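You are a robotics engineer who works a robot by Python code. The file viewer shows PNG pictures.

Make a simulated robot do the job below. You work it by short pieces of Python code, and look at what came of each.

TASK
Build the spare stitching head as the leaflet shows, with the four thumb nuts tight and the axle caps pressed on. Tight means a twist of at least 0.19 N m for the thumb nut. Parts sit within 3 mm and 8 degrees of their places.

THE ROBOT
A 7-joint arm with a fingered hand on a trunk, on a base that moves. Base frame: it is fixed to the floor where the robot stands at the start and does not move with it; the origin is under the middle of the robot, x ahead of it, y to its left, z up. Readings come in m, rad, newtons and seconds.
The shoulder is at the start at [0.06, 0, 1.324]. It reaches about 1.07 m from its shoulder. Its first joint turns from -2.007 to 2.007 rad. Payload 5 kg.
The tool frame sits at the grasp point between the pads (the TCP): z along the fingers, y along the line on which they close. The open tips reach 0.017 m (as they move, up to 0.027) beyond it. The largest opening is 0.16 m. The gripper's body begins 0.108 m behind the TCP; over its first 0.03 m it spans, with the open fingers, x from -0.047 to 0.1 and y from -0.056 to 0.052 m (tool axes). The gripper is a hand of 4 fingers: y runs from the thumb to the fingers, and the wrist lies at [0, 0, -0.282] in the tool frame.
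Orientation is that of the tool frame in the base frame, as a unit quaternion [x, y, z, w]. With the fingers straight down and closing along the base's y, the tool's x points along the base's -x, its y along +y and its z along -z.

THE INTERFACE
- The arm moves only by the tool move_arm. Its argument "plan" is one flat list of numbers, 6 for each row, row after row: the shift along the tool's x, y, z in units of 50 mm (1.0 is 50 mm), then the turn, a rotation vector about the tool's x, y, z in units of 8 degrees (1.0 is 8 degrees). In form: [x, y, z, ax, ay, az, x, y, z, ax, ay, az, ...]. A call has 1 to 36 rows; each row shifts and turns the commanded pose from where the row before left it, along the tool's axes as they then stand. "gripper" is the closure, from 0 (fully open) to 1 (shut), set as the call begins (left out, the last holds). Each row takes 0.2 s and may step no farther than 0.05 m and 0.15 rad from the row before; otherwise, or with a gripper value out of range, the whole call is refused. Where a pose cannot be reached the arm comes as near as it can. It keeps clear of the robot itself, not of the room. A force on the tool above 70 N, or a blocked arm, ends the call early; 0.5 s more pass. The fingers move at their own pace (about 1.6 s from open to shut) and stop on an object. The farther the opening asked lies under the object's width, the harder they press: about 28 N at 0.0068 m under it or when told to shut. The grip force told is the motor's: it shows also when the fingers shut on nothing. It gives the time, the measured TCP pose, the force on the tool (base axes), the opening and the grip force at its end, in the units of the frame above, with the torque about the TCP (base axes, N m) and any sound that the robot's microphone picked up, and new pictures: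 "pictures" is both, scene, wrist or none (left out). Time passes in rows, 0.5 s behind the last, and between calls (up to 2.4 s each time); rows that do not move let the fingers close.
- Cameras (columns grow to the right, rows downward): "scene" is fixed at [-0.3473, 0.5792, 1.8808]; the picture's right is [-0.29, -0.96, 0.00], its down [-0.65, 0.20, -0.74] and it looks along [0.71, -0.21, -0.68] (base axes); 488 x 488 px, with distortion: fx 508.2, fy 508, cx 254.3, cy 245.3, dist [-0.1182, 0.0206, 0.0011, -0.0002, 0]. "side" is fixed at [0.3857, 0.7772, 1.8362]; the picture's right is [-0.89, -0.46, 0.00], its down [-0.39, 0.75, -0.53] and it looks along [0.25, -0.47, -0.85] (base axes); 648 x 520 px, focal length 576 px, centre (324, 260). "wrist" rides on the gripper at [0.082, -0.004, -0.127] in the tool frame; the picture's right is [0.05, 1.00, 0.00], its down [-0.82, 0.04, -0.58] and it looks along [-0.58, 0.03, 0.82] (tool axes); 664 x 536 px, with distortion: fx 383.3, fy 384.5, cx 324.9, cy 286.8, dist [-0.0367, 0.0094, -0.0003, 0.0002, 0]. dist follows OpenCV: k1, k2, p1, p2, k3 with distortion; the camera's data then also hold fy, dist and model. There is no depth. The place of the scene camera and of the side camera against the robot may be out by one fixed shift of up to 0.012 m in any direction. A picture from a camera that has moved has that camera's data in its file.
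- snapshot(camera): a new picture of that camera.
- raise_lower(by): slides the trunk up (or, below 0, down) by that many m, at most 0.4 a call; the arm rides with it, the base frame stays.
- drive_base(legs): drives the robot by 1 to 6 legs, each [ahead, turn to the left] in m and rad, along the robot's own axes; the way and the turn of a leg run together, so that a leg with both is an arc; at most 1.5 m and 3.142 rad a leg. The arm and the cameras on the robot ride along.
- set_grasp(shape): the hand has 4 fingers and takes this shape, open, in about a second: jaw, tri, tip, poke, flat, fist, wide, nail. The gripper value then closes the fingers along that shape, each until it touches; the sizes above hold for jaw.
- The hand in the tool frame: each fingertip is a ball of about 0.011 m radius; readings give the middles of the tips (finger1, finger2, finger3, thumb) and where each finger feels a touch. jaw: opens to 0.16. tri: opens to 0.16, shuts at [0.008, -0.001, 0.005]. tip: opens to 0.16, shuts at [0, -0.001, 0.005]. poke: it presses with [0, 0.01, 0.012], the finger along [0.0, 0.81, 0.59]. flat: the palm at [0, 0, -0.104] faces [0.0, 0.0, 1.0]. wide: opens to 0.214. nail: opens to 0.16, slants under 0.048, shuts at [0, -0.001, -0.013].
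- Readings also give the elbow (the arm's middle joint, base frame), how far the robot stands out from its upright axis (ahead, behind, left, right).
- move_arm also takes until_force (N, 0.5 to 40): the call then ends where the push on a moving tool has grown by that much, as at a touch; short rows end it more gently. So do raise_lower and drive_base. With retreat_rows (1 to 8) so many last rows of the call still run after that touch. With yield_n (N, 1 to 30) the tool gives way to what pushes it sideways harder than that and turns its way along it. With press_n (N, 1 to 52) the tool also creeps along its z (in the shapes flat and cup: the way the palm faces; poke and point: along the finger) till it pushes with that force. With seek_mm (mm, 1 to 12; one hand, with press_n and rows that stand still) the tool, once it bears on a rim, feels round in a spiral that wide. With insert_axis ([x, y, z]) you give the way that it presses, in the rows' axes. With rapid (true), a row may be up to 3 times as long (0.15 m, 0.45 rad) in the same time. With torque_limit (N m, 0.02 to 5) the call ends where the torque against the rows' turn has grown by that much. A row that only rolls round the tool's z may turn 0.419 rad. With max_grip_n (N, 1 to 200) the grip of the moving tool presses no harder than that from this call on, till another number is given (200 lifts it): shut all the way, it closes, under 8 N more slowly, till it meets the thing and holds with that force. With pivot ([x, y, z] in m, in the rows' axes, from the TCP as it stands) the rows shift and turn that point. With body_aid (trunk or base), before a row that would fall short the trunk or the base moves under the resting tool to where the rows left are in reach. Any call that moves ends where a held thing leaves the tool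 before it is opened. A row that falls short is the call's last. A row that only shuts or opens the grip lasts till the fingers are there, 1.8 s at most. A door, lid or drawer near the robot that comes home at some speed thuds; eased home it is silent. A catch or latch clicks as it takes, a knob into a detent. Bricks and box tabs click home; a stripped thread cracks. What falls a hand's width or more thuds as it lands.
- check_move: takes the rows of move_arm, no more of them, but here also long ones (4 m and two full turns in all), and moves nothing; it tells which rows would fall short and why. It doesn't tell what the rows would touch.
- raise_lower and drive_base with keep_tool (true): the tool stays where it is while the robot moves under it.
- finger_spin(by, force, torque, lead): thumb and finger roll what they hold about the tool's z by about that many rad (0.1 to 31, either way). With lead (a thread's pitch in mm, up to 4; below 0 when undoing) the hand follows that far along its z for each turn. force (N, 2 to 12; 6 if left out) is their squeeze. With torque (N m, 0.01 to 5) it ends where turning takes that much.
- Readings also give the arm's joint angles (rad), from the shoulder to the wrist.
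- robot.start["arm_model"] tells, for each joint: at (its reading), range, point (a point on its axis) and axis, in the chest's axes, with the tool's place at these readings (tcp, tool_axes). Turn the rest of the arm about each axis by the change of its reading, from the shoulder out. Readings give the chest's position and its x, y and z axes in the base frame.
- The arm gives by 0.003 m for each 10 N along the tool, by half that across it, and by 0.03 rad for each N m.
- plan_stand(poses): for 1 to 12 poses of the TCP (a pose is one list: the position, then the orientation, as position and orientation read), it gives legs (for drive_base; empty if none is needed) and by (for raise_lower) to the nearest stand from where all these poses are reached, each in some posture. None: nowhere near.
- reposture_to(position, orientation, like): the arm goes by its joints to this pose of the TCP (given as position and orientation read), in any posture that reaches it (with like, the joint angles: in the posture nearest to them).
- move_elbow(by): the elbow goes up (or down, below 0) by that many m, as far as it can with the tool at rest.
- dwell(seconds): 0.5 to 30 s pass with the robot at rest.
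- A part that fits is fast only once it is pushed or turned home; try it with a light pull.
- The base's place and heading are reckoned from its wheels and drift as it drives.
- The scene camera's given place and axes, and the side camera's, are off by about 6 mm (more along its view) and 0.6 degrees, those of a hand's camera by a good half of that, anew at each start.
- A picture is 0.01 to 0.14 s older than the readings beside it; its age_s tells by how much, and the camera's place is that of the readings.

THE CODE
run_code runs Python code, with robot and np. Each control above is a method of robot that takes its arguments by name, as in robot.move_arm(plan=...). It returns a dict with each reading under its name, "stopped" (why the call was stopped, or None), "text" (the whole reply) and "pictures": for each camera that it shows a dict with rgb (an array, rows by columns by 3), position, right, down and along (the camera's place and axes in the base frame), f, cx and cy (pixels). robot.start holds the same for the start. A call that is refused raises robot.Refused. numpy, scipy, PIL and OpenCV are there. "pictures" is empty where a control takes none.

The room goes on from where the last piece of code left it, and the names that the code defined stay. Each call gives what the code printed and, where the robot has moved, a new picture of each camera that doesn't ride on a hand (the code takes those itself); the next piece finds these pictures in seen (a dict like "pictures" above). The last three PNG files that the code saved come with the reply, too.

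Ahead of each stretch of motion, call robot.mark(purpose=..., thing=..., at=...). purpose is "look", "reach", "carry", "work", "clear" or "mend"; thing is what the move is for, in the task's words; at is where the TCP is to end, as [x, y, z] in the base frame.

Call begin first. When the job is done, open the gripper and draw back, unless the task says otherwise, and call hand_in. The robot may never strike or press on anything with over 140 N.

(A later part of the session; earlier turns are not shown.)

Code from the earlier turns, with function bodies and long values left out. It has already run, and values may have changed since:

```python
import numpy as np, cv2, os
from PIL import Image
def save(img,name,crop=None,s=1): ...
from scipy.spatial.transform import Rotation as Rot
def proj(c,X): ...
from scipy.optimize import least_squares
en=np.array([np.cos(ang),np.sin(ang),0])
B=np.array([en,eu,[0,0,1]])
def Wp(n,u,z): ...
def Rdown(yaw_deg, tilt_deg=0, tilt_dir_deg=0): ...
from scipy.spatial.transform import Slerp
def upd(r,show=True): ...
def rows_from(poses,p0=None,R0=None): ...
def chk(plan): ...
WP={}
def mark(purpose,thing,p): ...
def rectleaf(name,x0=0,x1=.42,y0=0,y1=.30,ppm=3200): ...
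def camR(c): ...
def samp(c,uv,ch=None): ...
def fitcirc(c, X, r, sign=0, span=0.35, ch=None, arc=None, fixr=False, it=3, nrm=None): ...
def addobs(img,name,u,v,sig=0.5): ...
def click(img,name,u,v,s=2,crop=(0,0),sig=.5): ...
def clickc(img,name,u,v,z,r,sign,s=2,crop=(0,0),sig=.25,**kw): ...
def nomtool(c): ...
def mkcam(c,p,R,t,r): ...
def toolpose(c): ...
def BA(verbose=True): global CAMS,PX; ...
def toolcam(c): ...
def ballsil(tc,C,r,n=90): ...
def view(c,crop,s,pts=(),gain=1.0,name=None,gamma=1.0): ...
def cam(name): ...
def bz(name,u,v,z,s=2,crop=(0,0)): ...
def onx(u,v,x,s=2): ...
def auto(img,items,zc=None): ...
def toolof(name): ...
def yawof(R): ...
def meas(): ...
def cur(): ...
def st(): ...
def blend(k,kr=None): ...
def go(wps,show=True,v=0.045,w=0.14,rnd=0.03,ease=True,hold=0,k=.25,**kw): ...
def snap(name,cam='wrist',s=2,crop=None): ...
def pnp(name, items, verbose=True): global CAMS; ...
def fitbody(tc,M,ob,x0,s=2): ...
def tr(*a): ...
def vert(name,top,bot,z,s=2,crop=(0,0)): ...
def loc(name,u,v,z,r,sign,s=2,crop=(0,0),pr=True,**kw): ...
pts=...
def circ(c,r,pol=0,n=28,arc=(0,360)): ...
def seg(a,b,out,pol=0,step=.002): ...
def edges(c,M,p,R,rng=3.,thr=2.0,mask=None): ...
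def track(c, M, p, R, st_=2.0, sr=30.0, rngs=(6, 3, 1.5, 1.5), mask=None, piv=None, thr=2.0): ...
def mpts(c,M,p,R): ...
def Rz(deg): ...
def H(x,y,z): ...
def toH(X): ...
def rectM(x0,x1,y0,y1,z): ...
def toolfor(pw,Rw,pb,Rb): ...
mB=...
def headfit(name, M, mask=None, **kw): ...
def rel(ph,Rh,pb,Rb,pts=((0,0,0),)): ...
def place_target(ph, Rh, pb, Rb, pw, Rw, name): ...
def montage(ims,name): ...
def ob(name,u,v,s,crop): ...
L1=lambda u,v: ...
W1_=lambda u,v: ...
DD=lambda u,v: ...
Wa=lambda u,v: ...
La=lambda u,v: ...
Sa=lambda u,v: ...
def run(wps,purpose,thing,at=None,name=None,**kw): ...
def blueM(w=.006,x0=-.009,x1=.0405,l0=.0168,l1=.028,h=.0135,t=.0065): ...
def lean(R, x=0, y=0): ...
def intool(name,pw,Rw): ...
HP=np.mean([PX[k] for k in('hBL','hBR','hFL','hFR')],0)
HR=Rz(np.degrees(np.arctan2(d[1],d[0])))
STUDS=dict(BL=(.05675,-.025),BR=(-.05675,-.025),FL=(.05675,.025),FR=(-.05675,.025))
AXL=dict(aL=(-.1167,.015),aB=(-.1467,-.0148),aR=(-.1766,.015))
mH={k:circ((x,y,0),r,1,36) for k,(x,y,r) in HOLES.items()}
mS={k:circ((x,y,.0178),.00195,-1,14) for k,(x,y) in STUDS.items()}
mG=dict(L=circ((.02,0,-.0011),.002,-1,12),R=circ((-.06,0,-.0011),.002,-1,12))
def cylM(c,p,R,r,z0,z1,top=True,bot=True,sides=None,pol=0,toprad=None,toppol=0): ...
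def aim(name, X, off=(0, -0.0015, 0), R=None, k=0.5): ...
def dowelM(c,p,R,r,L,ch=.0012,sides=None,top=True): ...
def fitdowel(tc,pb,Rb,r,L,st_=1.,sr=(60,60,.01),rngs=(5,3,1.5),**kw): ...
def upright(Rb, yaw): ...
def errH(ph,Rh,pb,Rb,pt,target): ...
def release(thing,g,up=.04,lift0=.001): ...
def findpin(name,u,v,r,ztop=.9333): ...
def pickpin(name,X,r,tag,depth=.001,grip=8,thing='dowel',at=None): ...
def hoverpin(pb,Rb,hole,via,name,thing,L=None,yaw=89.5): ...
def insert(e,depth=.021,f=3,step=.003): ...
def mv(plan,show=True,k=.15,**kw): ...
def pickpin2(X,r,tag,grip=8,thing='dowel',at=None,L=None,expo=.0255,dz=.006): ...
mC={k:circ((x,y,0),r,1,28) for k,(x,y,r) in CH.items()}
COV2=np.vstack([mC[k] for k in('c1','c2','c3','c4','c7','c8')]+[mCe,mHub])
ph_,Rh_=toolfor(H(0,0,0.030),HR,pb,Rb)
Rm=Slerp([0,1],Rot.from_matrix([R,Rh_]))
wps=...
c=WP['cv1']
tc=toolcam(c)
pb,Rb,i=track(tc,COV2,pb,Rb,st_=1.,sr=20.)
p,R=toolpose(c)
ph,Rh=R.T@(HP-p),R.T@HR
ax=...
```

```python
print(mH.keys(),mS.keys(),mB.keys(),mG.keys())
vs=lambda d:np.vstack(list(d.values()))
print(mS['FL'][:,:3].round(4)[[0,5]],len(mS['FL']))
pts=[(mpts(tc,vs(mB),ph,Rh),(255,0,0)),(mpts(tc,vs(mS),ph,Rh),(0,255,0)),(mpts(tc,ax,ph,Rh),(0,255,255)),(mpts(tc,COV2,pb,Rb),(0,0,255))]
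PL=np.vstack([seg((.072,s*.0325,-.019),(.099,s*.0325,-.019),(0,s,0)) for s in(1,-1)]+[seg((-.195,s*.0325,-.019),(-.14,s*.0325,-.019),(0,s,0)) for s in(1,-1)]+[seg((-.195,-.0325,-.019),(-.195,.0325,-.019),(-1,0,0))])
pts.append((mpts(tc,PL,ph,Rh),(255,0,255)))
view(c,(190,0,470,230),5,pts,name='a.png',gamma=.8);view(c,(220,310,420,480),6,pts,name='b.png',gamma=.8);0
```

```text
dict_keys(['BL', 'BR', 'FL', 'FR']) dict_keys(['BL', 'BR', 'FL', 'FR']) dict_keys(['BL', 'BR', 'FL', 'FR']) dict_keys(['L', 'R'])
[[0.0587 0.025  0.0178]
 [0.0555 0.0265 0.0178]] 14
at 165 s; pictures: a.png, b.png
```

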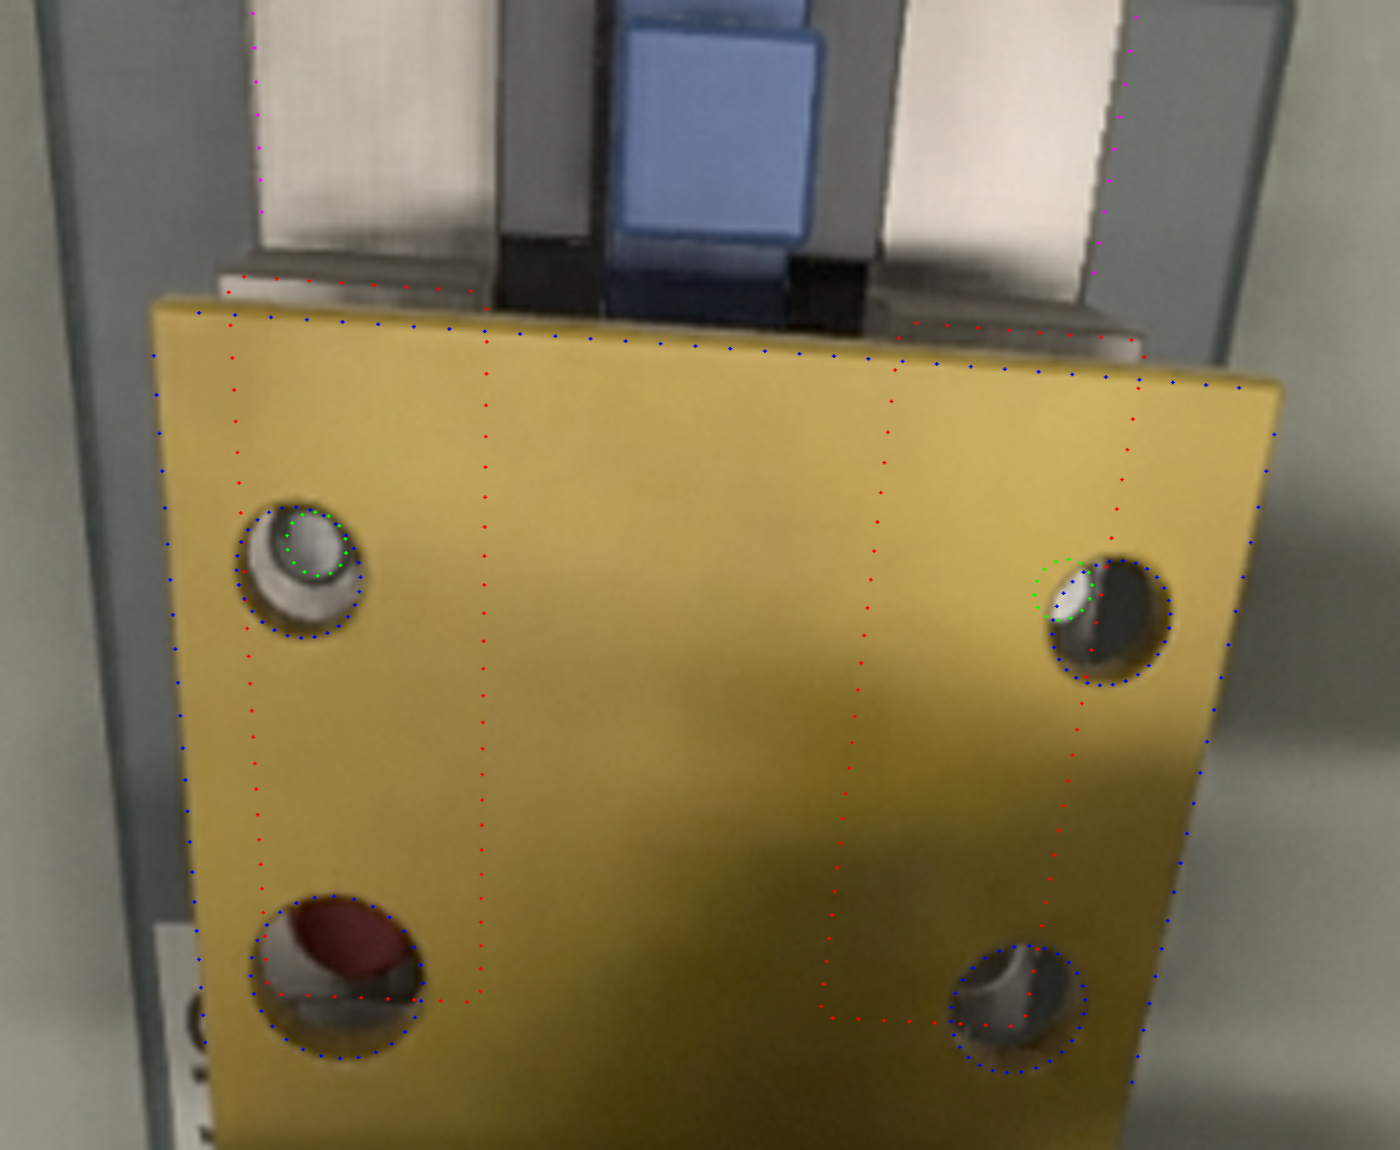

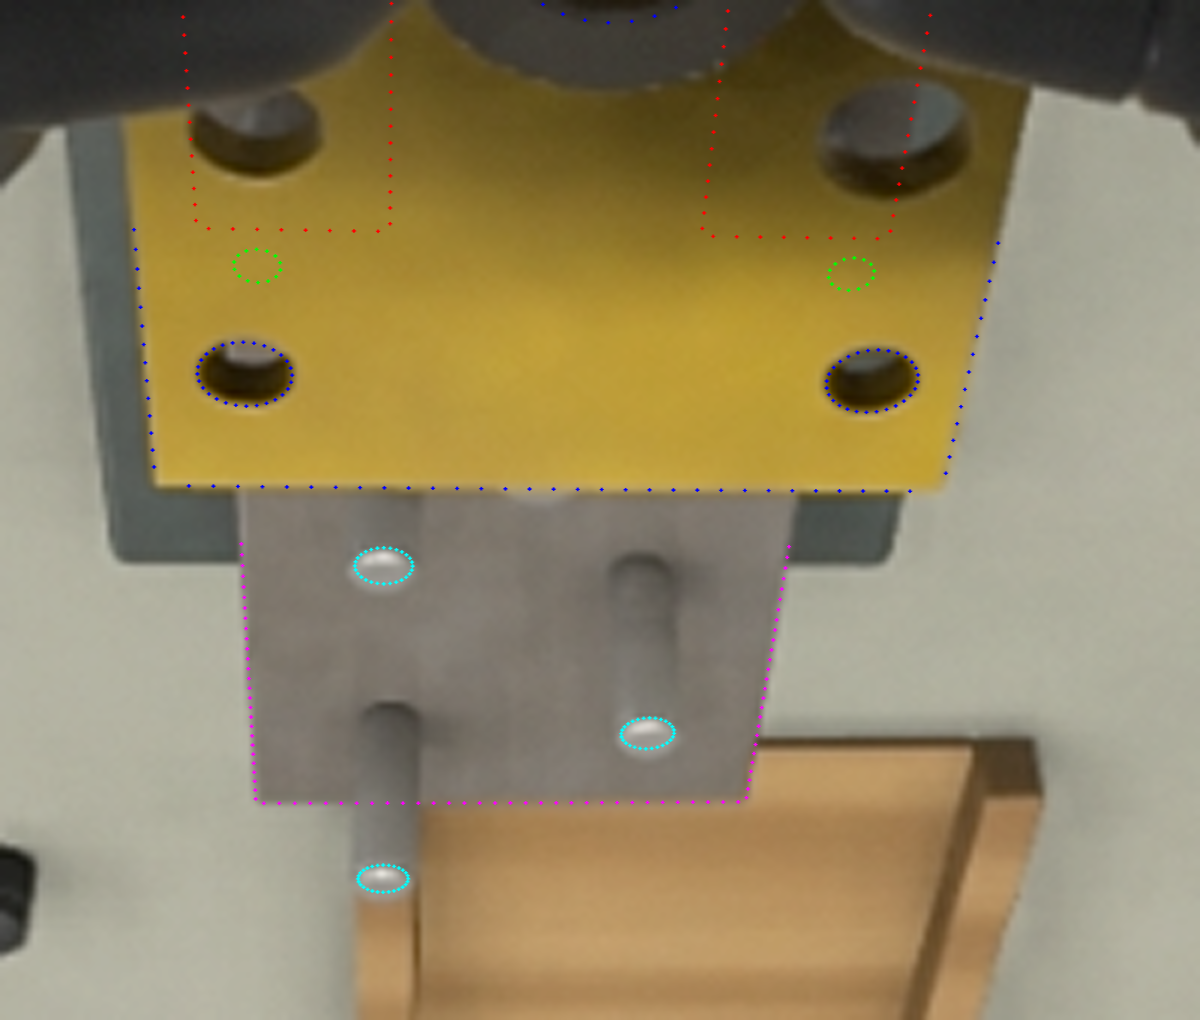

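```python
bl=np.vstack([m[(m[:,0]>.0675)&(np.abs(m[:,6])>.5)] for m in (mB['FL'],mB['BL'])]);print(bl[:,:3].round(4)[[0,-1]])
Mv=np.vstack([PL,mS['FL'],bl])
tc,ph,Rh=headfit('cv1',Mv,rngs=(2.5,1.5,1.5))
rel(ph,Rh,pb,Rb,[(0,0,0),(.05675,.025,0),(-.05675,-.025,0)])
print({k:(v[:,:3].mean(0)*1000).round(2) for k,v in mC.items()})
```

```text
[[ 0.0703  0.0157  0.    ]
 [ 0.0703 -0.0157  0.    ]]
head {'n': 130, 'med': 0.22, 'd': array([-0. , -0.3, -0.1, -0. ,  0.1, -1.5]), 'sd': array([0.1 , 0.15, 0.4 , 1.9 , 1.61, 0.96])} tool [ 0.5819 -0.0819  0.9835] yaw 90.15 cmd-true [-0.4 -0.9 -0.4] -0.14
in head: rot [ 0.03  0.08 -0.18] [array([ 0.74, -0.46, 30.08]), array([57.57, 24.36, 30.01]), array([-56.09, -25.28,  30.14])]
{'c1': array([56.75, 25.  ,  0.  ]), 'c2': array([ 56.75, -25.  ,   0.  ]), 'c7': array([-56.75,  25.  ,   0.  ]), 'c8': array([-56.75, -25.  ,   0.  ]), 'c3': array([31. , 23.5,  0. ]), 'c4': array([ 31. , -23.5,   0. ]), 'c5': array([-31. ,  23.5,   0. ]), 'c6': array([-31. , -23.5,   0. ])}
at 165 s; pictures: none, as the robot has not moved
```

```python
mark('carry','yellow cover',cur()[0]-[0,0,.026])
CMD_R=cur()[1]
p,R=cur();R1=Rz(0.15)@R if False else Rot.from_rotvec([0,0,np.radians(.15)]).as_matrix()@R
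p1=p+HR@[-.0003,.00025,-.002]
plan=rows_from([(p1,R1)]+[(p1-[0,0,z],R1) for z in(.003,.005,.0065,.008,.0105,.0135,.0165,.0195,.022,.024,.0255)])
mv(plan,until_force=4,k=.3)
print(toH(meas()[0]));snap('cv2');0
```

```text
t 167.7 nuz [ 0.5814 -0.0831  0.958 ] yaw 90.08 cmd-meas [-0.2 -0.   0. ] 0.08 zax [ 0.0417 -0.008 ] F [-0.6 -0.8 -2. ] T [-0.01  0.    0.  ] gap 0.0203 grip 11.9 stopped: stopped in row 12: the force on the tool changed by as much as was asked; the commanded pose now lies on the row's line, as far along as the tool got
   tips [0.0003, 0.0194, -0.0121] [-0.0001, -0.0239, -0.0141] q [0.553, 0.613, -0.066, 2.321, 0.222, 0.199, -0.681] {'touch': [None, [-0.0011, 0.0123, -0.0123], None, [-0.0006, -0.014, -0.0142]], 'stopped in row 12': "the force on the tool changed by as much as was asked; the commanded pose now lies on the row's line, as far along as the tool got"}
[ 0.0001 -0.0023  0.0046]
at 168 s; pictures: scene, side, cv2.png
```

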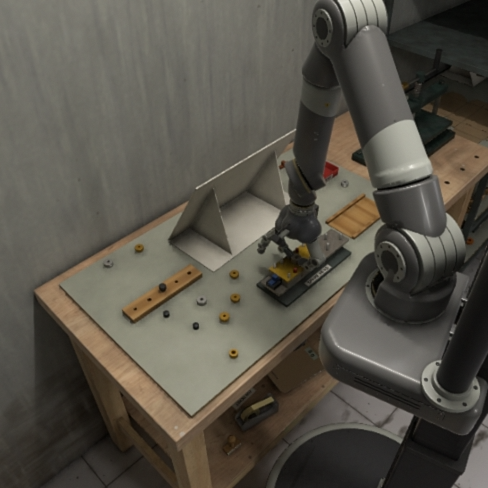

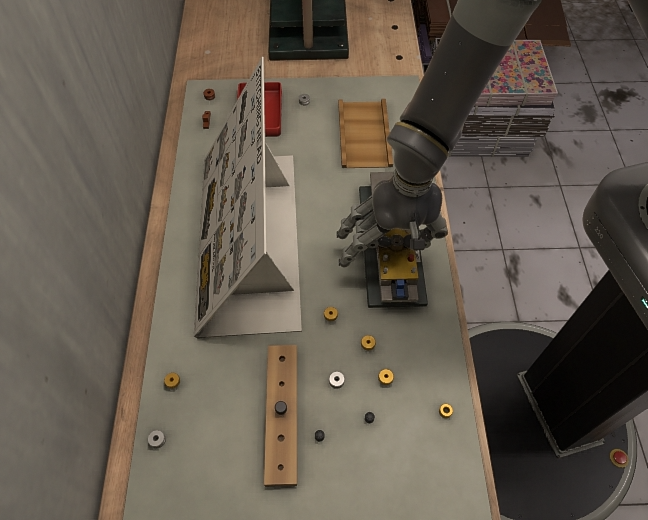

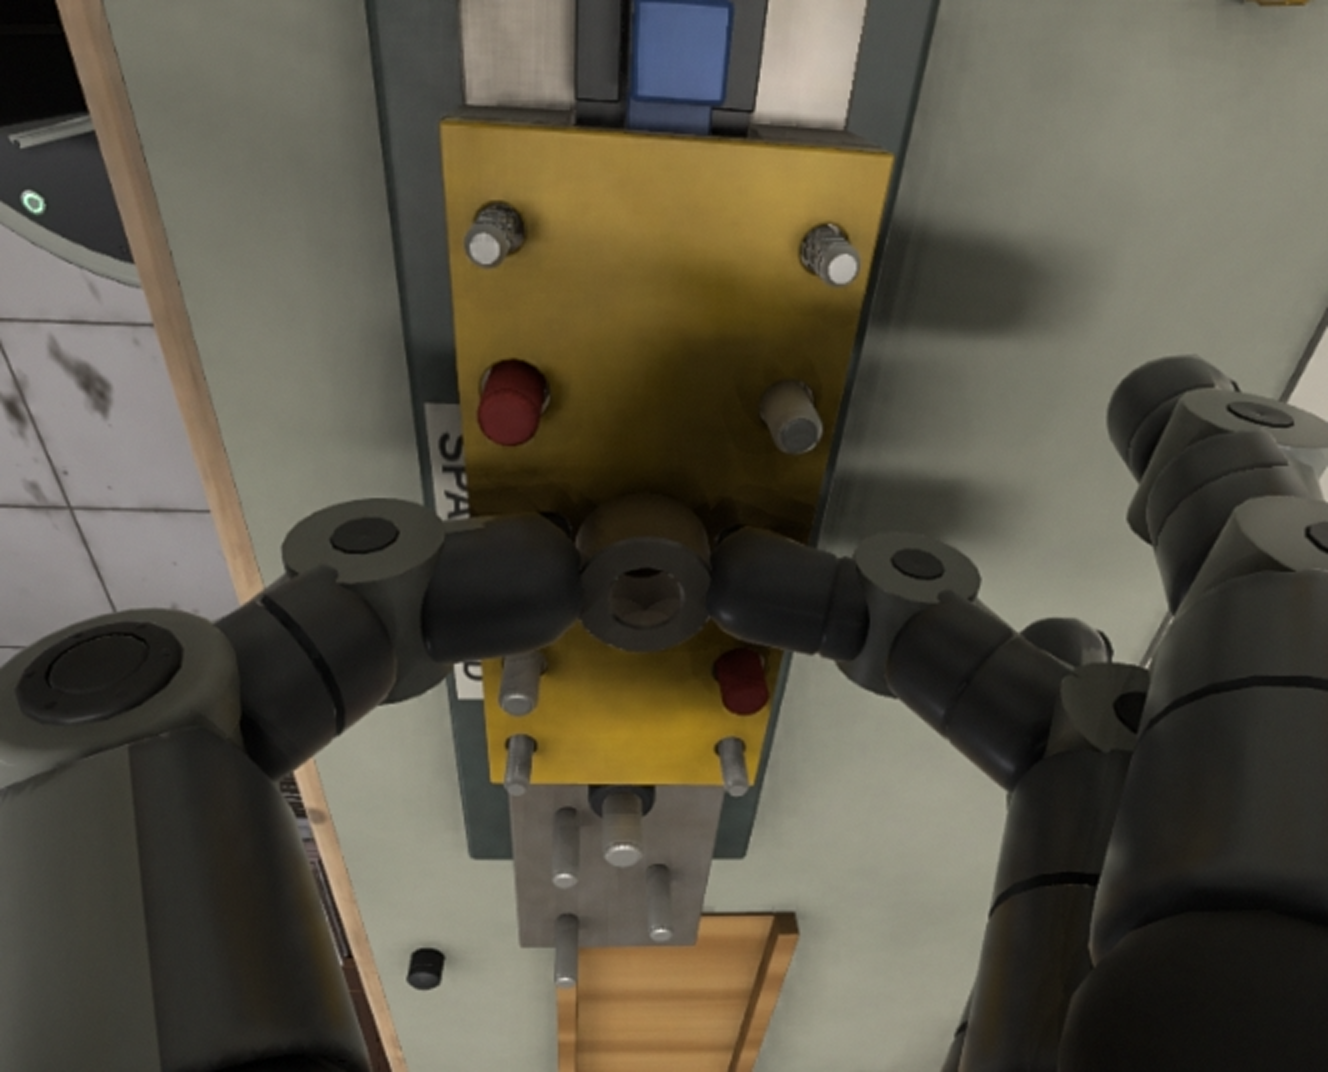

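```python
c=WP['cv2']
tc,ph,Rh=headfit('cv2',np.vstack([PL,vs(mS)]),rngs=(2.5,1.5,1.5))
pb,Rb,i=track(tc,COV2,pb,Rb,st_=1.,sr=20.,rngs=(2,1.5,1.5));print(i)
rel(ph,Rh,pb,Rb,[(0,0,0),(.05675,.025,0),(-.05675,-.025,0)])
a=view(c,(225,92,270,142),14,gamma=.8);b=view(c,(392,102,437,152),14,gamma=.8)
Image.fromarray(np.hstack([a,b])).save('a.png')
for k in('BL','FL'):
    s=STUDS[k];print(k,[proj(tc,ph+Rh@[s[0]+.003,s[1],z]).round(1) for z in(.004,.010,.016)])
```

```text
head {'n': 149, 'med': 0.2, 'd': array([ 0.9, -0.3,  0.1, -0.3,  1.3, -1.4]), 'sd': array([0.14, 0.09, 0.27, 1.85, 1.29, 0.77])} tool [ 0.5817 -0.083   0.9578] yaw 90.16 cmd-true [-0.5 -0.1  0.2] -0.01
{'n': 283, 'med': 0.29, 'd': array([-0. , -0. , -0.4,  0.5,  1. ,  1.7]), 'sd': array([0.06, 0.06, 0.14, 5.67, 1.91, 0.93])}
in head: rot [ 0.03  0.19 -0.26] [array([-0.41, -0.21,  4.8 ]), array([56.46, 24.53,  4.62]), array([-57.27, -24.95,   4.97])]
BL [array([412.4, 112.2]), array([417.2, 116.7]), array([422.4, 121.6])]
FL [array([247.3, 102.1]), array([244.8, 106.3]), array([242. , 110.9])]
at 168 s; pictures: a.png
```

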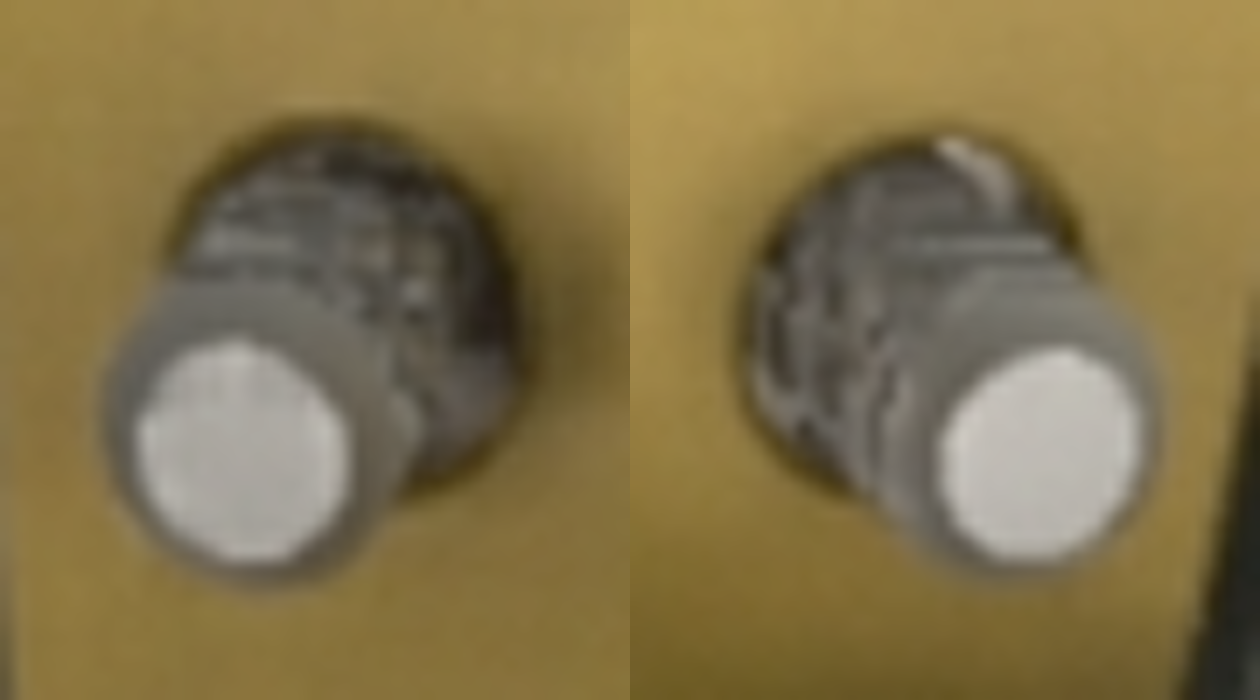

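```python
res=[]
for k,c in WP.items():
    try: cc=cam(k)
    except Exception as e: continue
    for s,(x,y) in STUDS.items():
        a,b=proj(cc,H(x,y,.002)),proj(cc,H(x,y,.016))
        d=(H(x,y,.01)-np.array(cc['position']))@np.array(cc['along'])
        if d>0 and 20<a[0]<640 and 20<a[1]<510: res.append((np.linalg.norm(a-b),k,s,(a+b)/2))
res.sort(key=lambda r:-r[0]);ims=[]
for L,k,s,m in res[:18]:
    print(round(L,1),k,s,m.round())
    im=view(WP[k],(m[0]-18,m[1]-24,m[0]+18,m[1]+24),7,gamma=.8);ims.append(cv2.resize(im,(252,336)))
Image.fromarray(np.vstack([np.hstack(ims[i:i+6]) for i in(0,6,12)])).save('a.png')
```

```text
25.2 d1 BL [ 28. 494.]
24.4 g5 FR [264. 374.]
24.3 k11 FR [266. 378.]
24.2 g5 BR [371. 376.]
24.0 k11 BR [370. 374.]
23.8 cv2 FR [259. 379.]
23.5 cv2 BR [366. 380.]
23.3 d3 BL [ 35. 478.]
23.3 b5 FL [259. 313.]
23.2 b5 BL [373. 316.]
21.7 g4 FR [268. 350.]
21.7 d6 FR [223. 401.]
21.6 g4 BR [369. 352.]
21.5 k10 FR [263. 361.]
21.3 k10 BR [364. 359.]
21.1 b5 FR [269. 438.]
21.1 b4 FL [263. 294.]
21.0 b4 BL [372. 297.]
at 168 s; pictures: a.png
```

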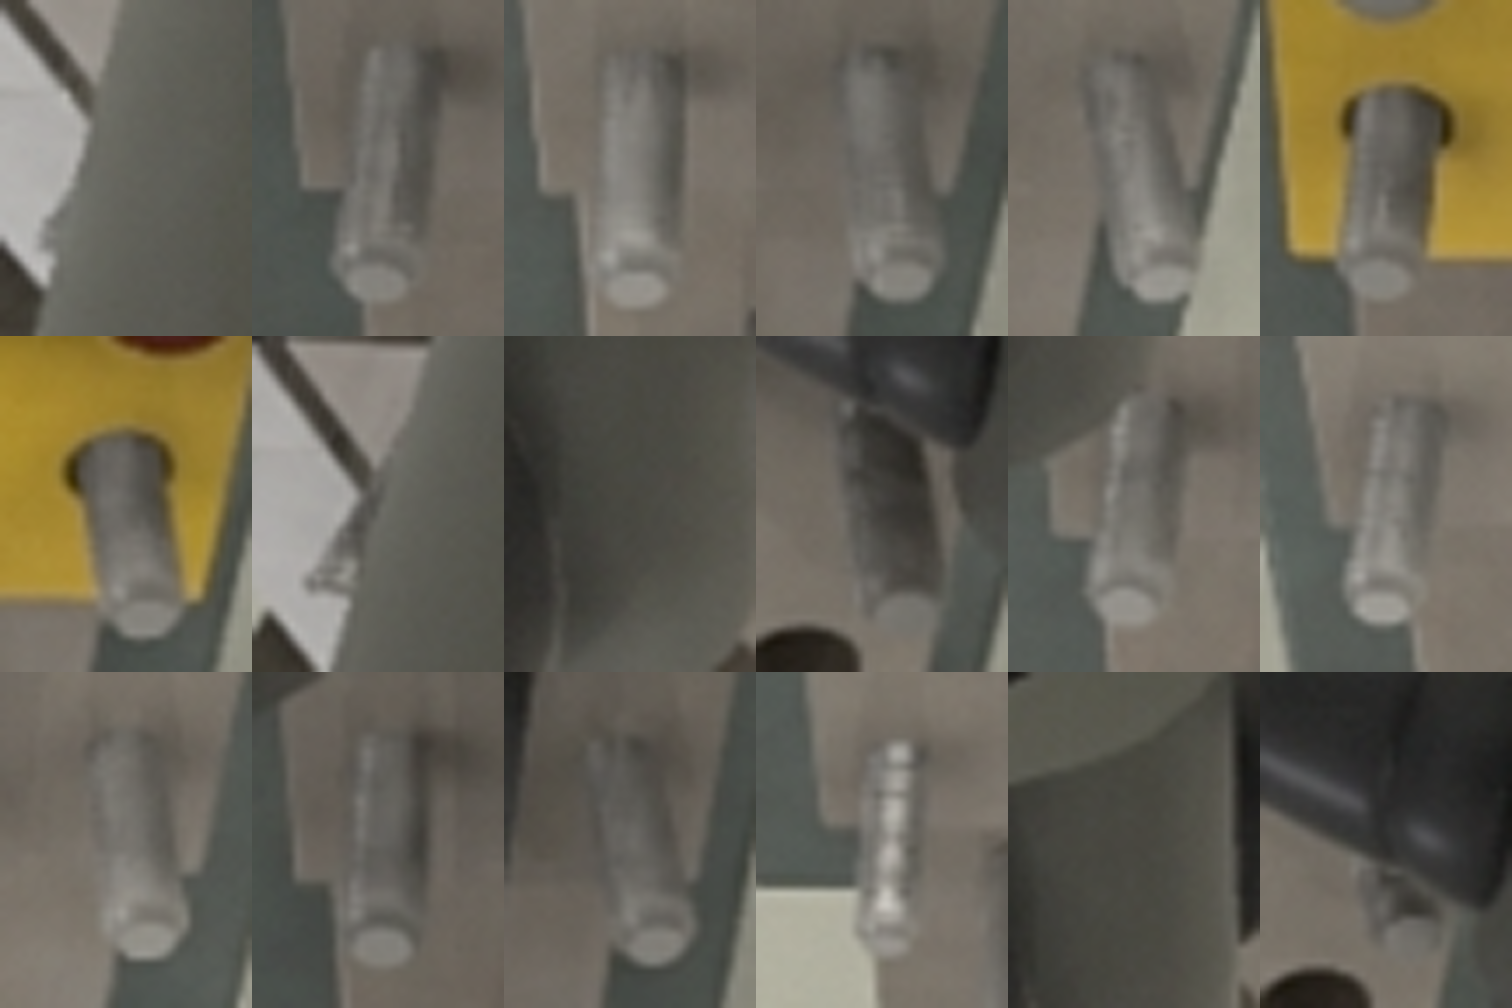

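```python
NUT={'n1':Wp(.7035,.0247,.907),'n2':Wp(.640,.083,.907),'n3':Wp(.614,.147,.907),'n4':Wp(.978,.145,.907)}
def gallery(P,nmax=12,rad=.024,name='a.png',mind=0):
    res=[]
    for k,c in WP.items():
        try: cc=cam(k)
        except Exception as e: continue
        for s,X in P.items():
            v=X-np.array(cc['position']);d=v@np.array(cc['along'])
            if d<=0.02 or d/np.linalg.norm(v)<.6: continue
            a=proj(cc,X-[0,0,.007])
            if 25<a[0]<640 and 25<a[1]<510: res.append((d,k,s,a,np.degrees(np.arccos(-v[2]/np.linalg.norm(v)))))
    res=[r for r in res if r[4]>=mind];res.sort(key=lambda r:r[0]);ims=[]
    for d,k,s,m,an in res[:nmax]:
        h=rad*383/d;print(k,s,round(d,3),round(an),end=' | ')
        im=view(WP[k],(m[0]-h,m[1]-h,m[0]+h,m[1]+h),4,gamma=.8);ims.append(cv2.resize(im,(330,330),interpolation=cv2.INTER_CUBIC))
    while len(ims)%4: ims.append(np.zeros((330,330,3),np.uint8))
    Image.fromarray(np.vstack([np.hstack(ims[i:i+4]) for i in range(0,len(ims),4)])).save(name)
gallery(NUT,12);print();gallery(NUT,12,name='b.png',mind=35)
```

```text
b2 n4 0.165 43 | d6 n1 0.168 31 | i3 n1 0.174 41 | b3 n4 0.181 39 | b5 n1 0.182 40 | d5 n1 0.184 29 | d4 n1 0.185 28 | i2a n1 0.185 53 | b4 n1 0.191 39 | d7 n1 0.197 27 | i1 n1 0.201 48 | k12 n1 0.203 29 | 
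b2 n4 0.165 43 | i3 n1 0.174 41 | b3 n4 0.181 39 | b5 n1 0.182 40 | i2a n1 0.185 53 | b4 n1 0.191 39 | i1 n1 0.201 48 | b6 n1 0.205 36 | i2b n1 0.208 46 | d2 n2 0.208 55 | d3 n4 0.215 48 | i2a n4 0.22 62 |
at 168 s; pictures: a.png, b.png
```

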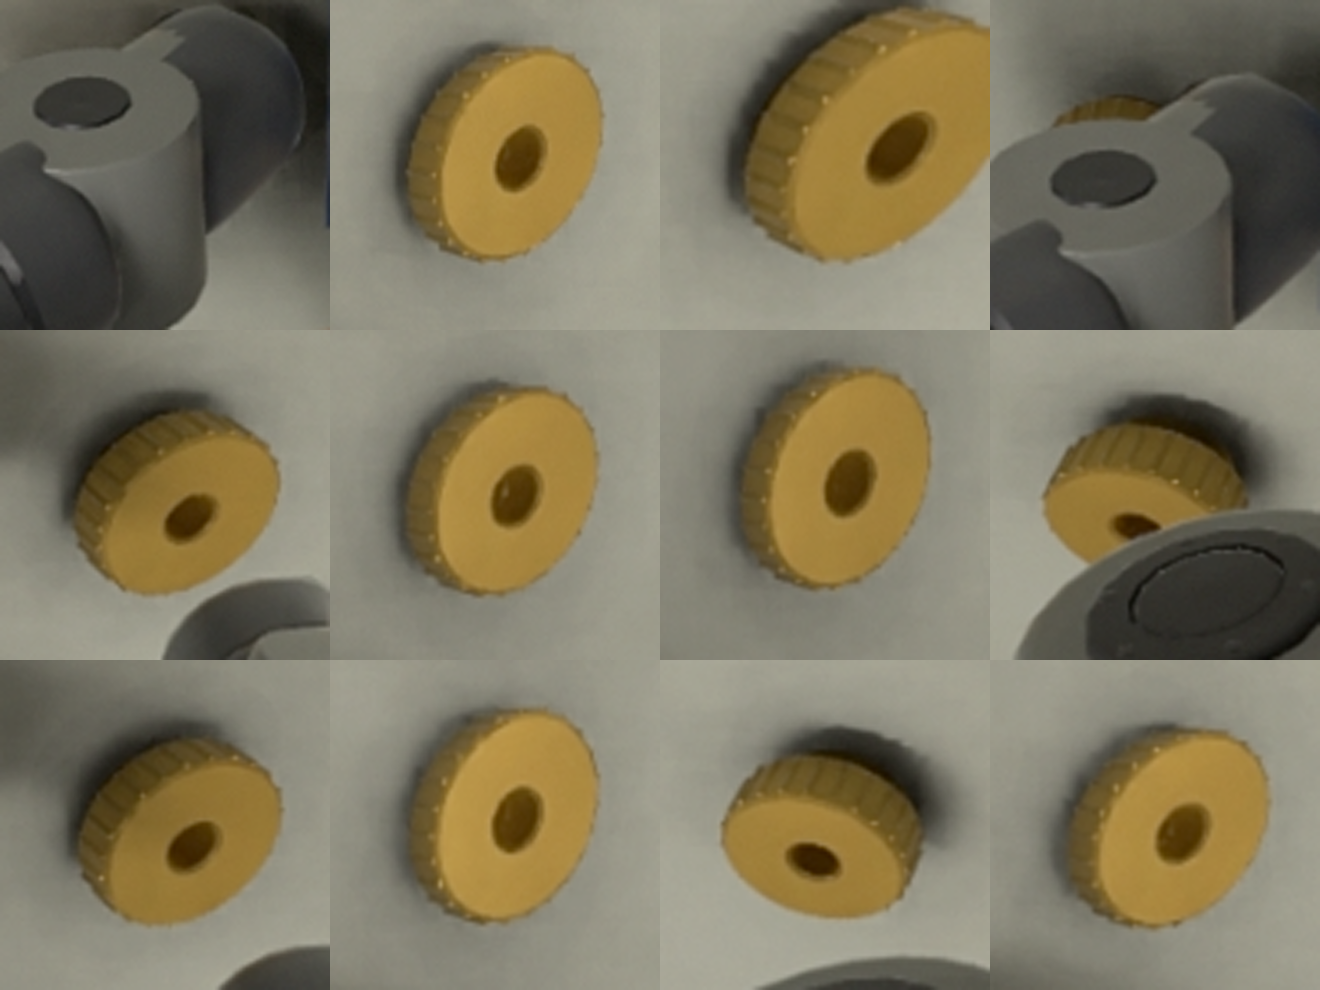

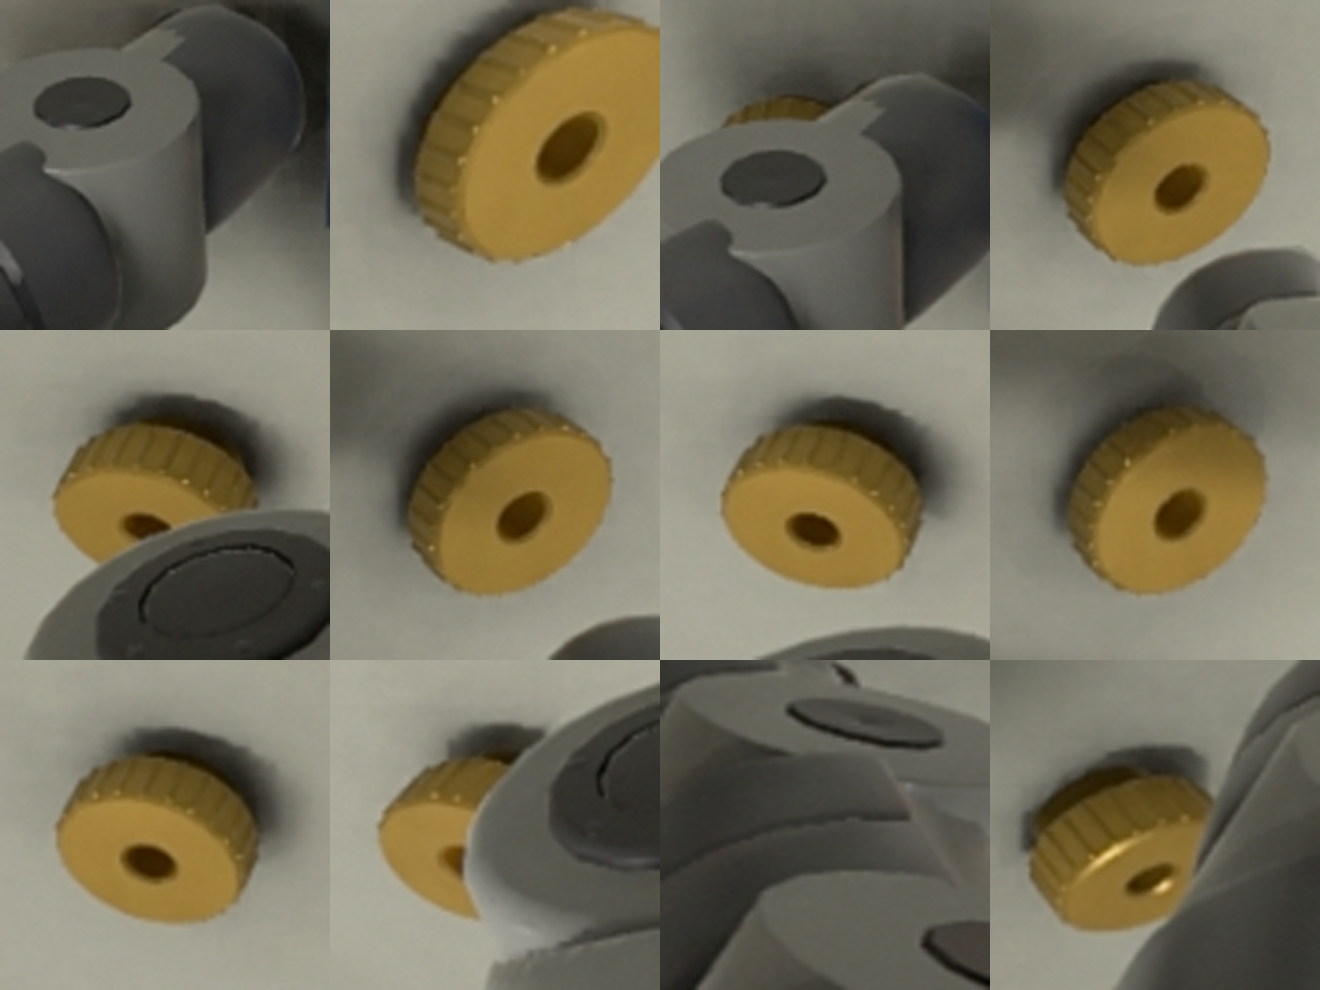

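```python
def multifit(names,X0,r0,sign,rs=None):
    # circle (centre, radius) seen in several pictures
    x=np.r_[np.zeros(3),r0*1000]
    for rg in(4,2,1.5):
        D=[]
        for k in names:
            c=cam(k);M=circ((0,0,0),x[3]/1000,sign,24);q,n,ok,wg=edges(c,M,X0+x[:3]/1000,np.eye(3),rg);D.append((c,q,n,ok,wg))
        def f(x):
            M=circ((0,0,0),x[3]/1000,sign,24)
            return np.concatenate([((proj(c,X0+x[:3]/1000+M[ok,:3])-q[ok])*n[ok]).sum(1)*wg[ok] for c,q,n,ok,wg in D])
        s=least_squares(f,x,loss='cauchy',f_scale=.5);x=s.x
    print(B@(X0+x[:3]/1000),'d %.2f'%(2*x[3]),'med %.2f'%np.median(np.abs(s.fun)));return X0+x[:3]/1000
X=multifit(['d6','b5','d5','d4','b4','d7','i1','k12','b6','i2b'],NUT['n1'],.0038,1)
for k in ['d6','b5','d5','d4','b4','d7','i1','k12','b6','i2b']:
    X2,r2,e=fitcirc(cam(k),X,.0038,1);print(k,B@X2,round(r2*2000,2),k in CAMS)
ims=[]
for k in('i2b','i1','b5','d6'):
    c=cam(k);m=proj(c,X-[0,0,.006]);pts=[(proj(c,X+circ((0,0,z),r,n=40)[:,:3]),col) for z,r,col in((0,.013,(255,0,0)),(-.009,.013,(0,0,255)),(-.015,.009,(0,255,0)))]
    ims.append(cv2.resize(view(c,(m[0]-45,m[1]-45,m[0]+45,m[1]+45),7,pts,gamma=.7),(630,630)))
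Image.fromarray(np.vstack([np.hstack(ims[:2]),np.hstack(ims[2:])])).save('a.png')
```

```text
[0.7032 0.0246 0.907 ] d 7.61 med 0.39
d6 [0.7031 0.0245 0.907 ] 7.86 True
b5 [0.7034 0.0246 0.907 ] 7.62 True
d5 [0.7029 0.0244 0.907 ] 7.76 True
d4 [0.7033 0.0245 0.907 ] 7.8 True
b4 [0.7033 0.0248 0.907 ] 6.77 True
d7 [0.7032 0.0245 0.907 ] 7.85 True
i1 [0.7036 0.025  0.907 ] 6.73 False
k12 [0.7036 0.0247 0.907 ] 7.86 True
b6 [0.7036 0.0247 0.907 ] 7.58 True
i2b [0.7029 0.0236 0.907 ] 7.56 False
at 168 s; pictures: a.png
```

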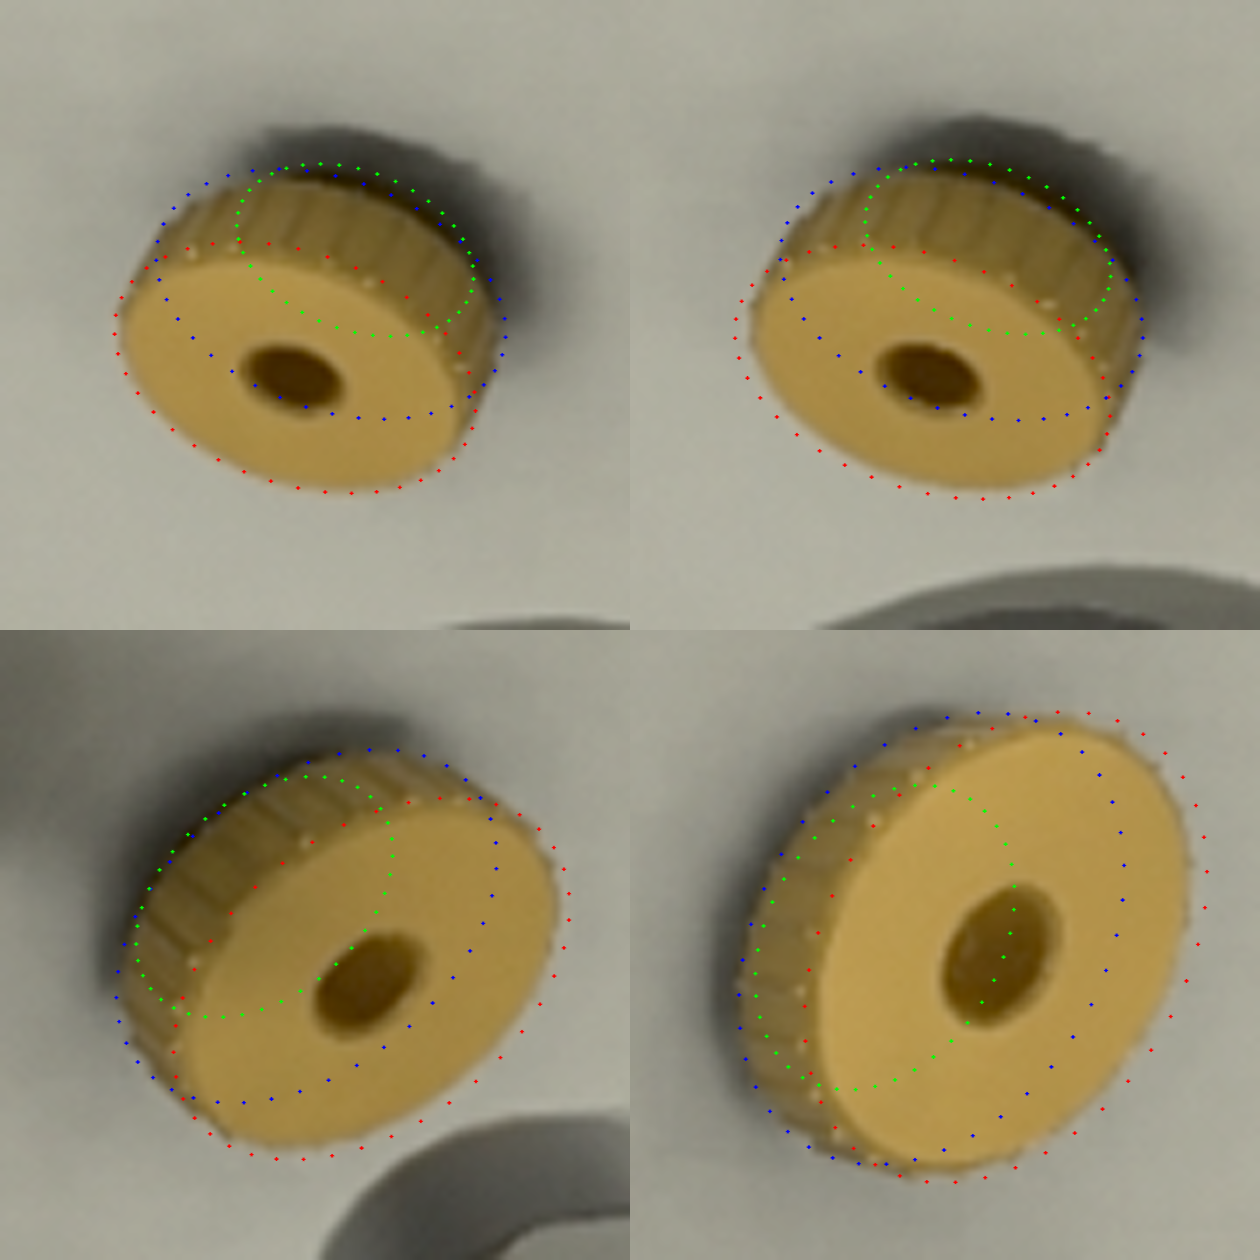

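```python
print([ (j['range']) for j in robot.start['arm_model']['joints']] if 'joints' in robot.start['arm_model'] else robot.start['arm_model'].keys())
release('yellow cover',1-.036/.16,up=.055)
snap('cv3',s=0)
upd(robot.set_grasp(shape='tip'))
X=NUT['n2'];R=Rdown(90)
run([(Wp(.63,.05,1.005),R),(X+[0,0,.04]+.002*en,R)],'reach','thumb nut',at=X+[0,0,.005],name='n2a',gripper=1-.038/.16,max_grip_n=10)
```

```text
dict_keys(['at', 'range', 'point', 'axis', 'slides', 'tcp', 'tool_axes'])
t 170.8 nuz [ 0.5819 -0.0833  1.0146] yaw 90.08 cmd-meas [-0.6  0.2 -0.5] 0.07 zax [ 0.0417 -0.008 ] F [ 0.5 -0.7 -0.2] T [-0.01 -0.    0.  ] gap 0.1595 grip 0.0 stopped: None
   tips [0.0002, 0.09, 0.0071] [0.001, -0.0885, 0.0064] q [0.485, 0.457, -0.14, 2.346, 0.141, 0.356, -0.677] 
t 172.5 nuz [0.6422 0.0848 0.9464] yaw 89.83 cmd-meas [-0.2 -1.8  0.6] 0.17 zax [ 0.0037 -0.0025] F [-0.2 -0.1  0. ] T [ 0.01 -0.   -0.01] gap 0.0686 grip 0.1 stopped: None
   tips [0.0006, 0.0368, 0.0076] [0.0002, -0.0542, 0.0039] q [0.052, 0.695, -0.133, 2.178, 0.211, 0.326, -0.274]
at 173 s; pictures: scene, side, n2a.png
```

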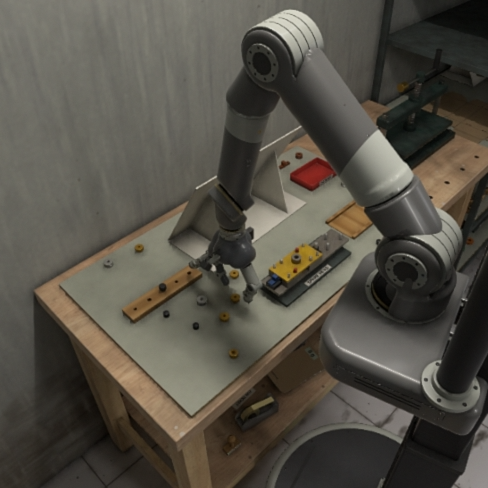

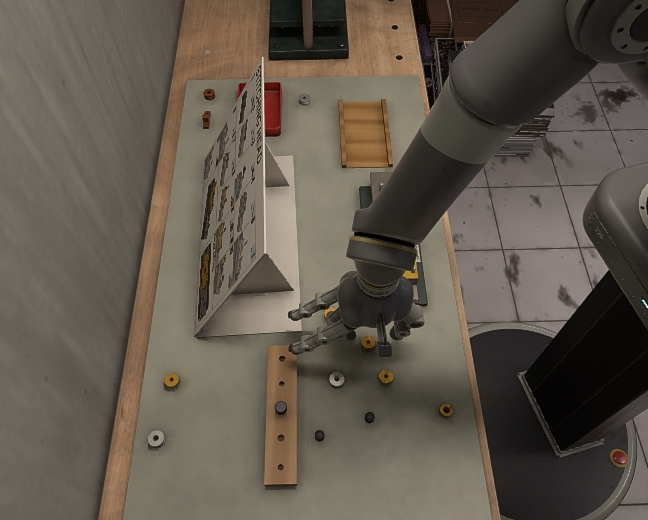

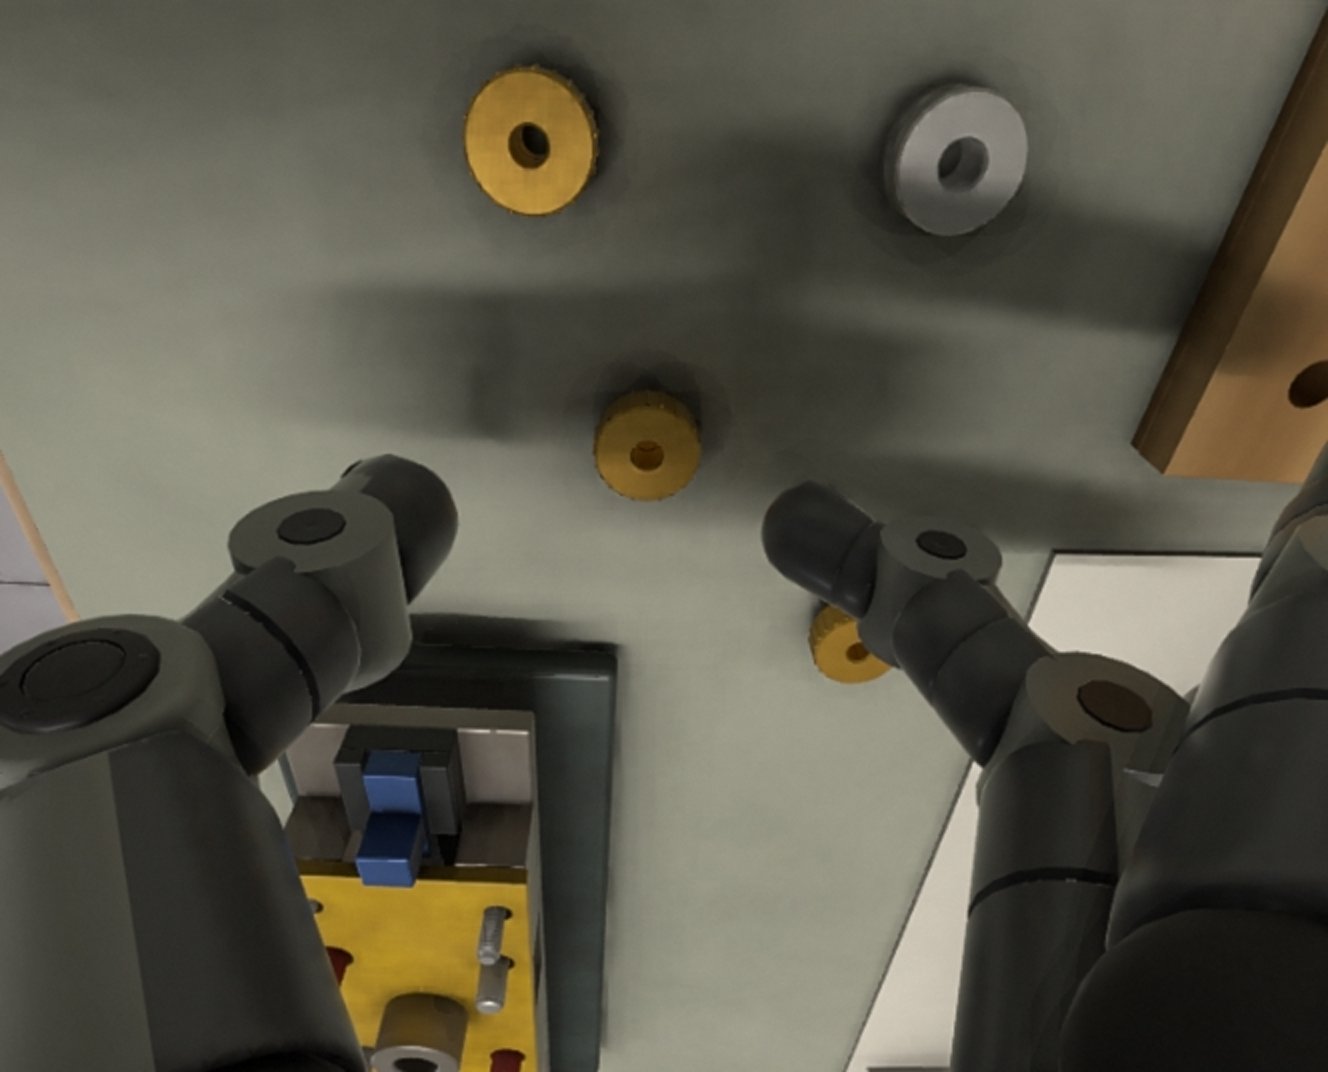

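```python
print(robot.start['arm_model']['range'])
for nm in('n2a',):
    X2=loc(nm,647,455,.907,.0038,1);X3=loc(nm,529,145,.907,.0038,1);Xr=loc(nm,963,163,.905,.0048,1);loc(nm,857,651,.907,.0038,1)
    loc(nm,647,455,.907,.012,0);loc(nm,529,145,.907,.012,0)
snap('n2b');nm='n2b'
X2=loc(nm,647,455,.907,.0038,1);X3=loc(nm,529,145,.907,.0038,1)
```

```text
[[-1.95477, 1.95477], [-0.31416, 2.70526], [-2.56563, 2.56563], [0.03491, 2.56563], [-2.86234, 2.86234], [-2.86234, 2.86234], [-3.00197, 3.00197]]
n2a [0.6403 0.0842 0.907 ] d 7.97 err 0.03 moved 0.3px
n2a [0.6147 0.1482 0.907 ] d 7.88 err 0.02 moved 0.3px
n2a [0.699  0.1492 0.905 ] d 9.86 err 0.03 moved 0.9px
n2a [0.7034 0.0253 0.907 ] d 6.68 err 0.12 moved 0.3px
n2a [0.6402 0.0842 0.907 ] d 24.98 err 0.11 moved 0.4px
n2a [0.6148 0.1482 0.907 ] d 23.85 err 0.01 moved 0.3px
n2b [0.6403 0.0842 0.907 ] d 7.96 err 0.02 moved 0.5px
n2b [0.6147 0.1482 0.907 ] d 7.86 err 0.02 moved 0.5px
at 173 s; pictures: n2b.png
```

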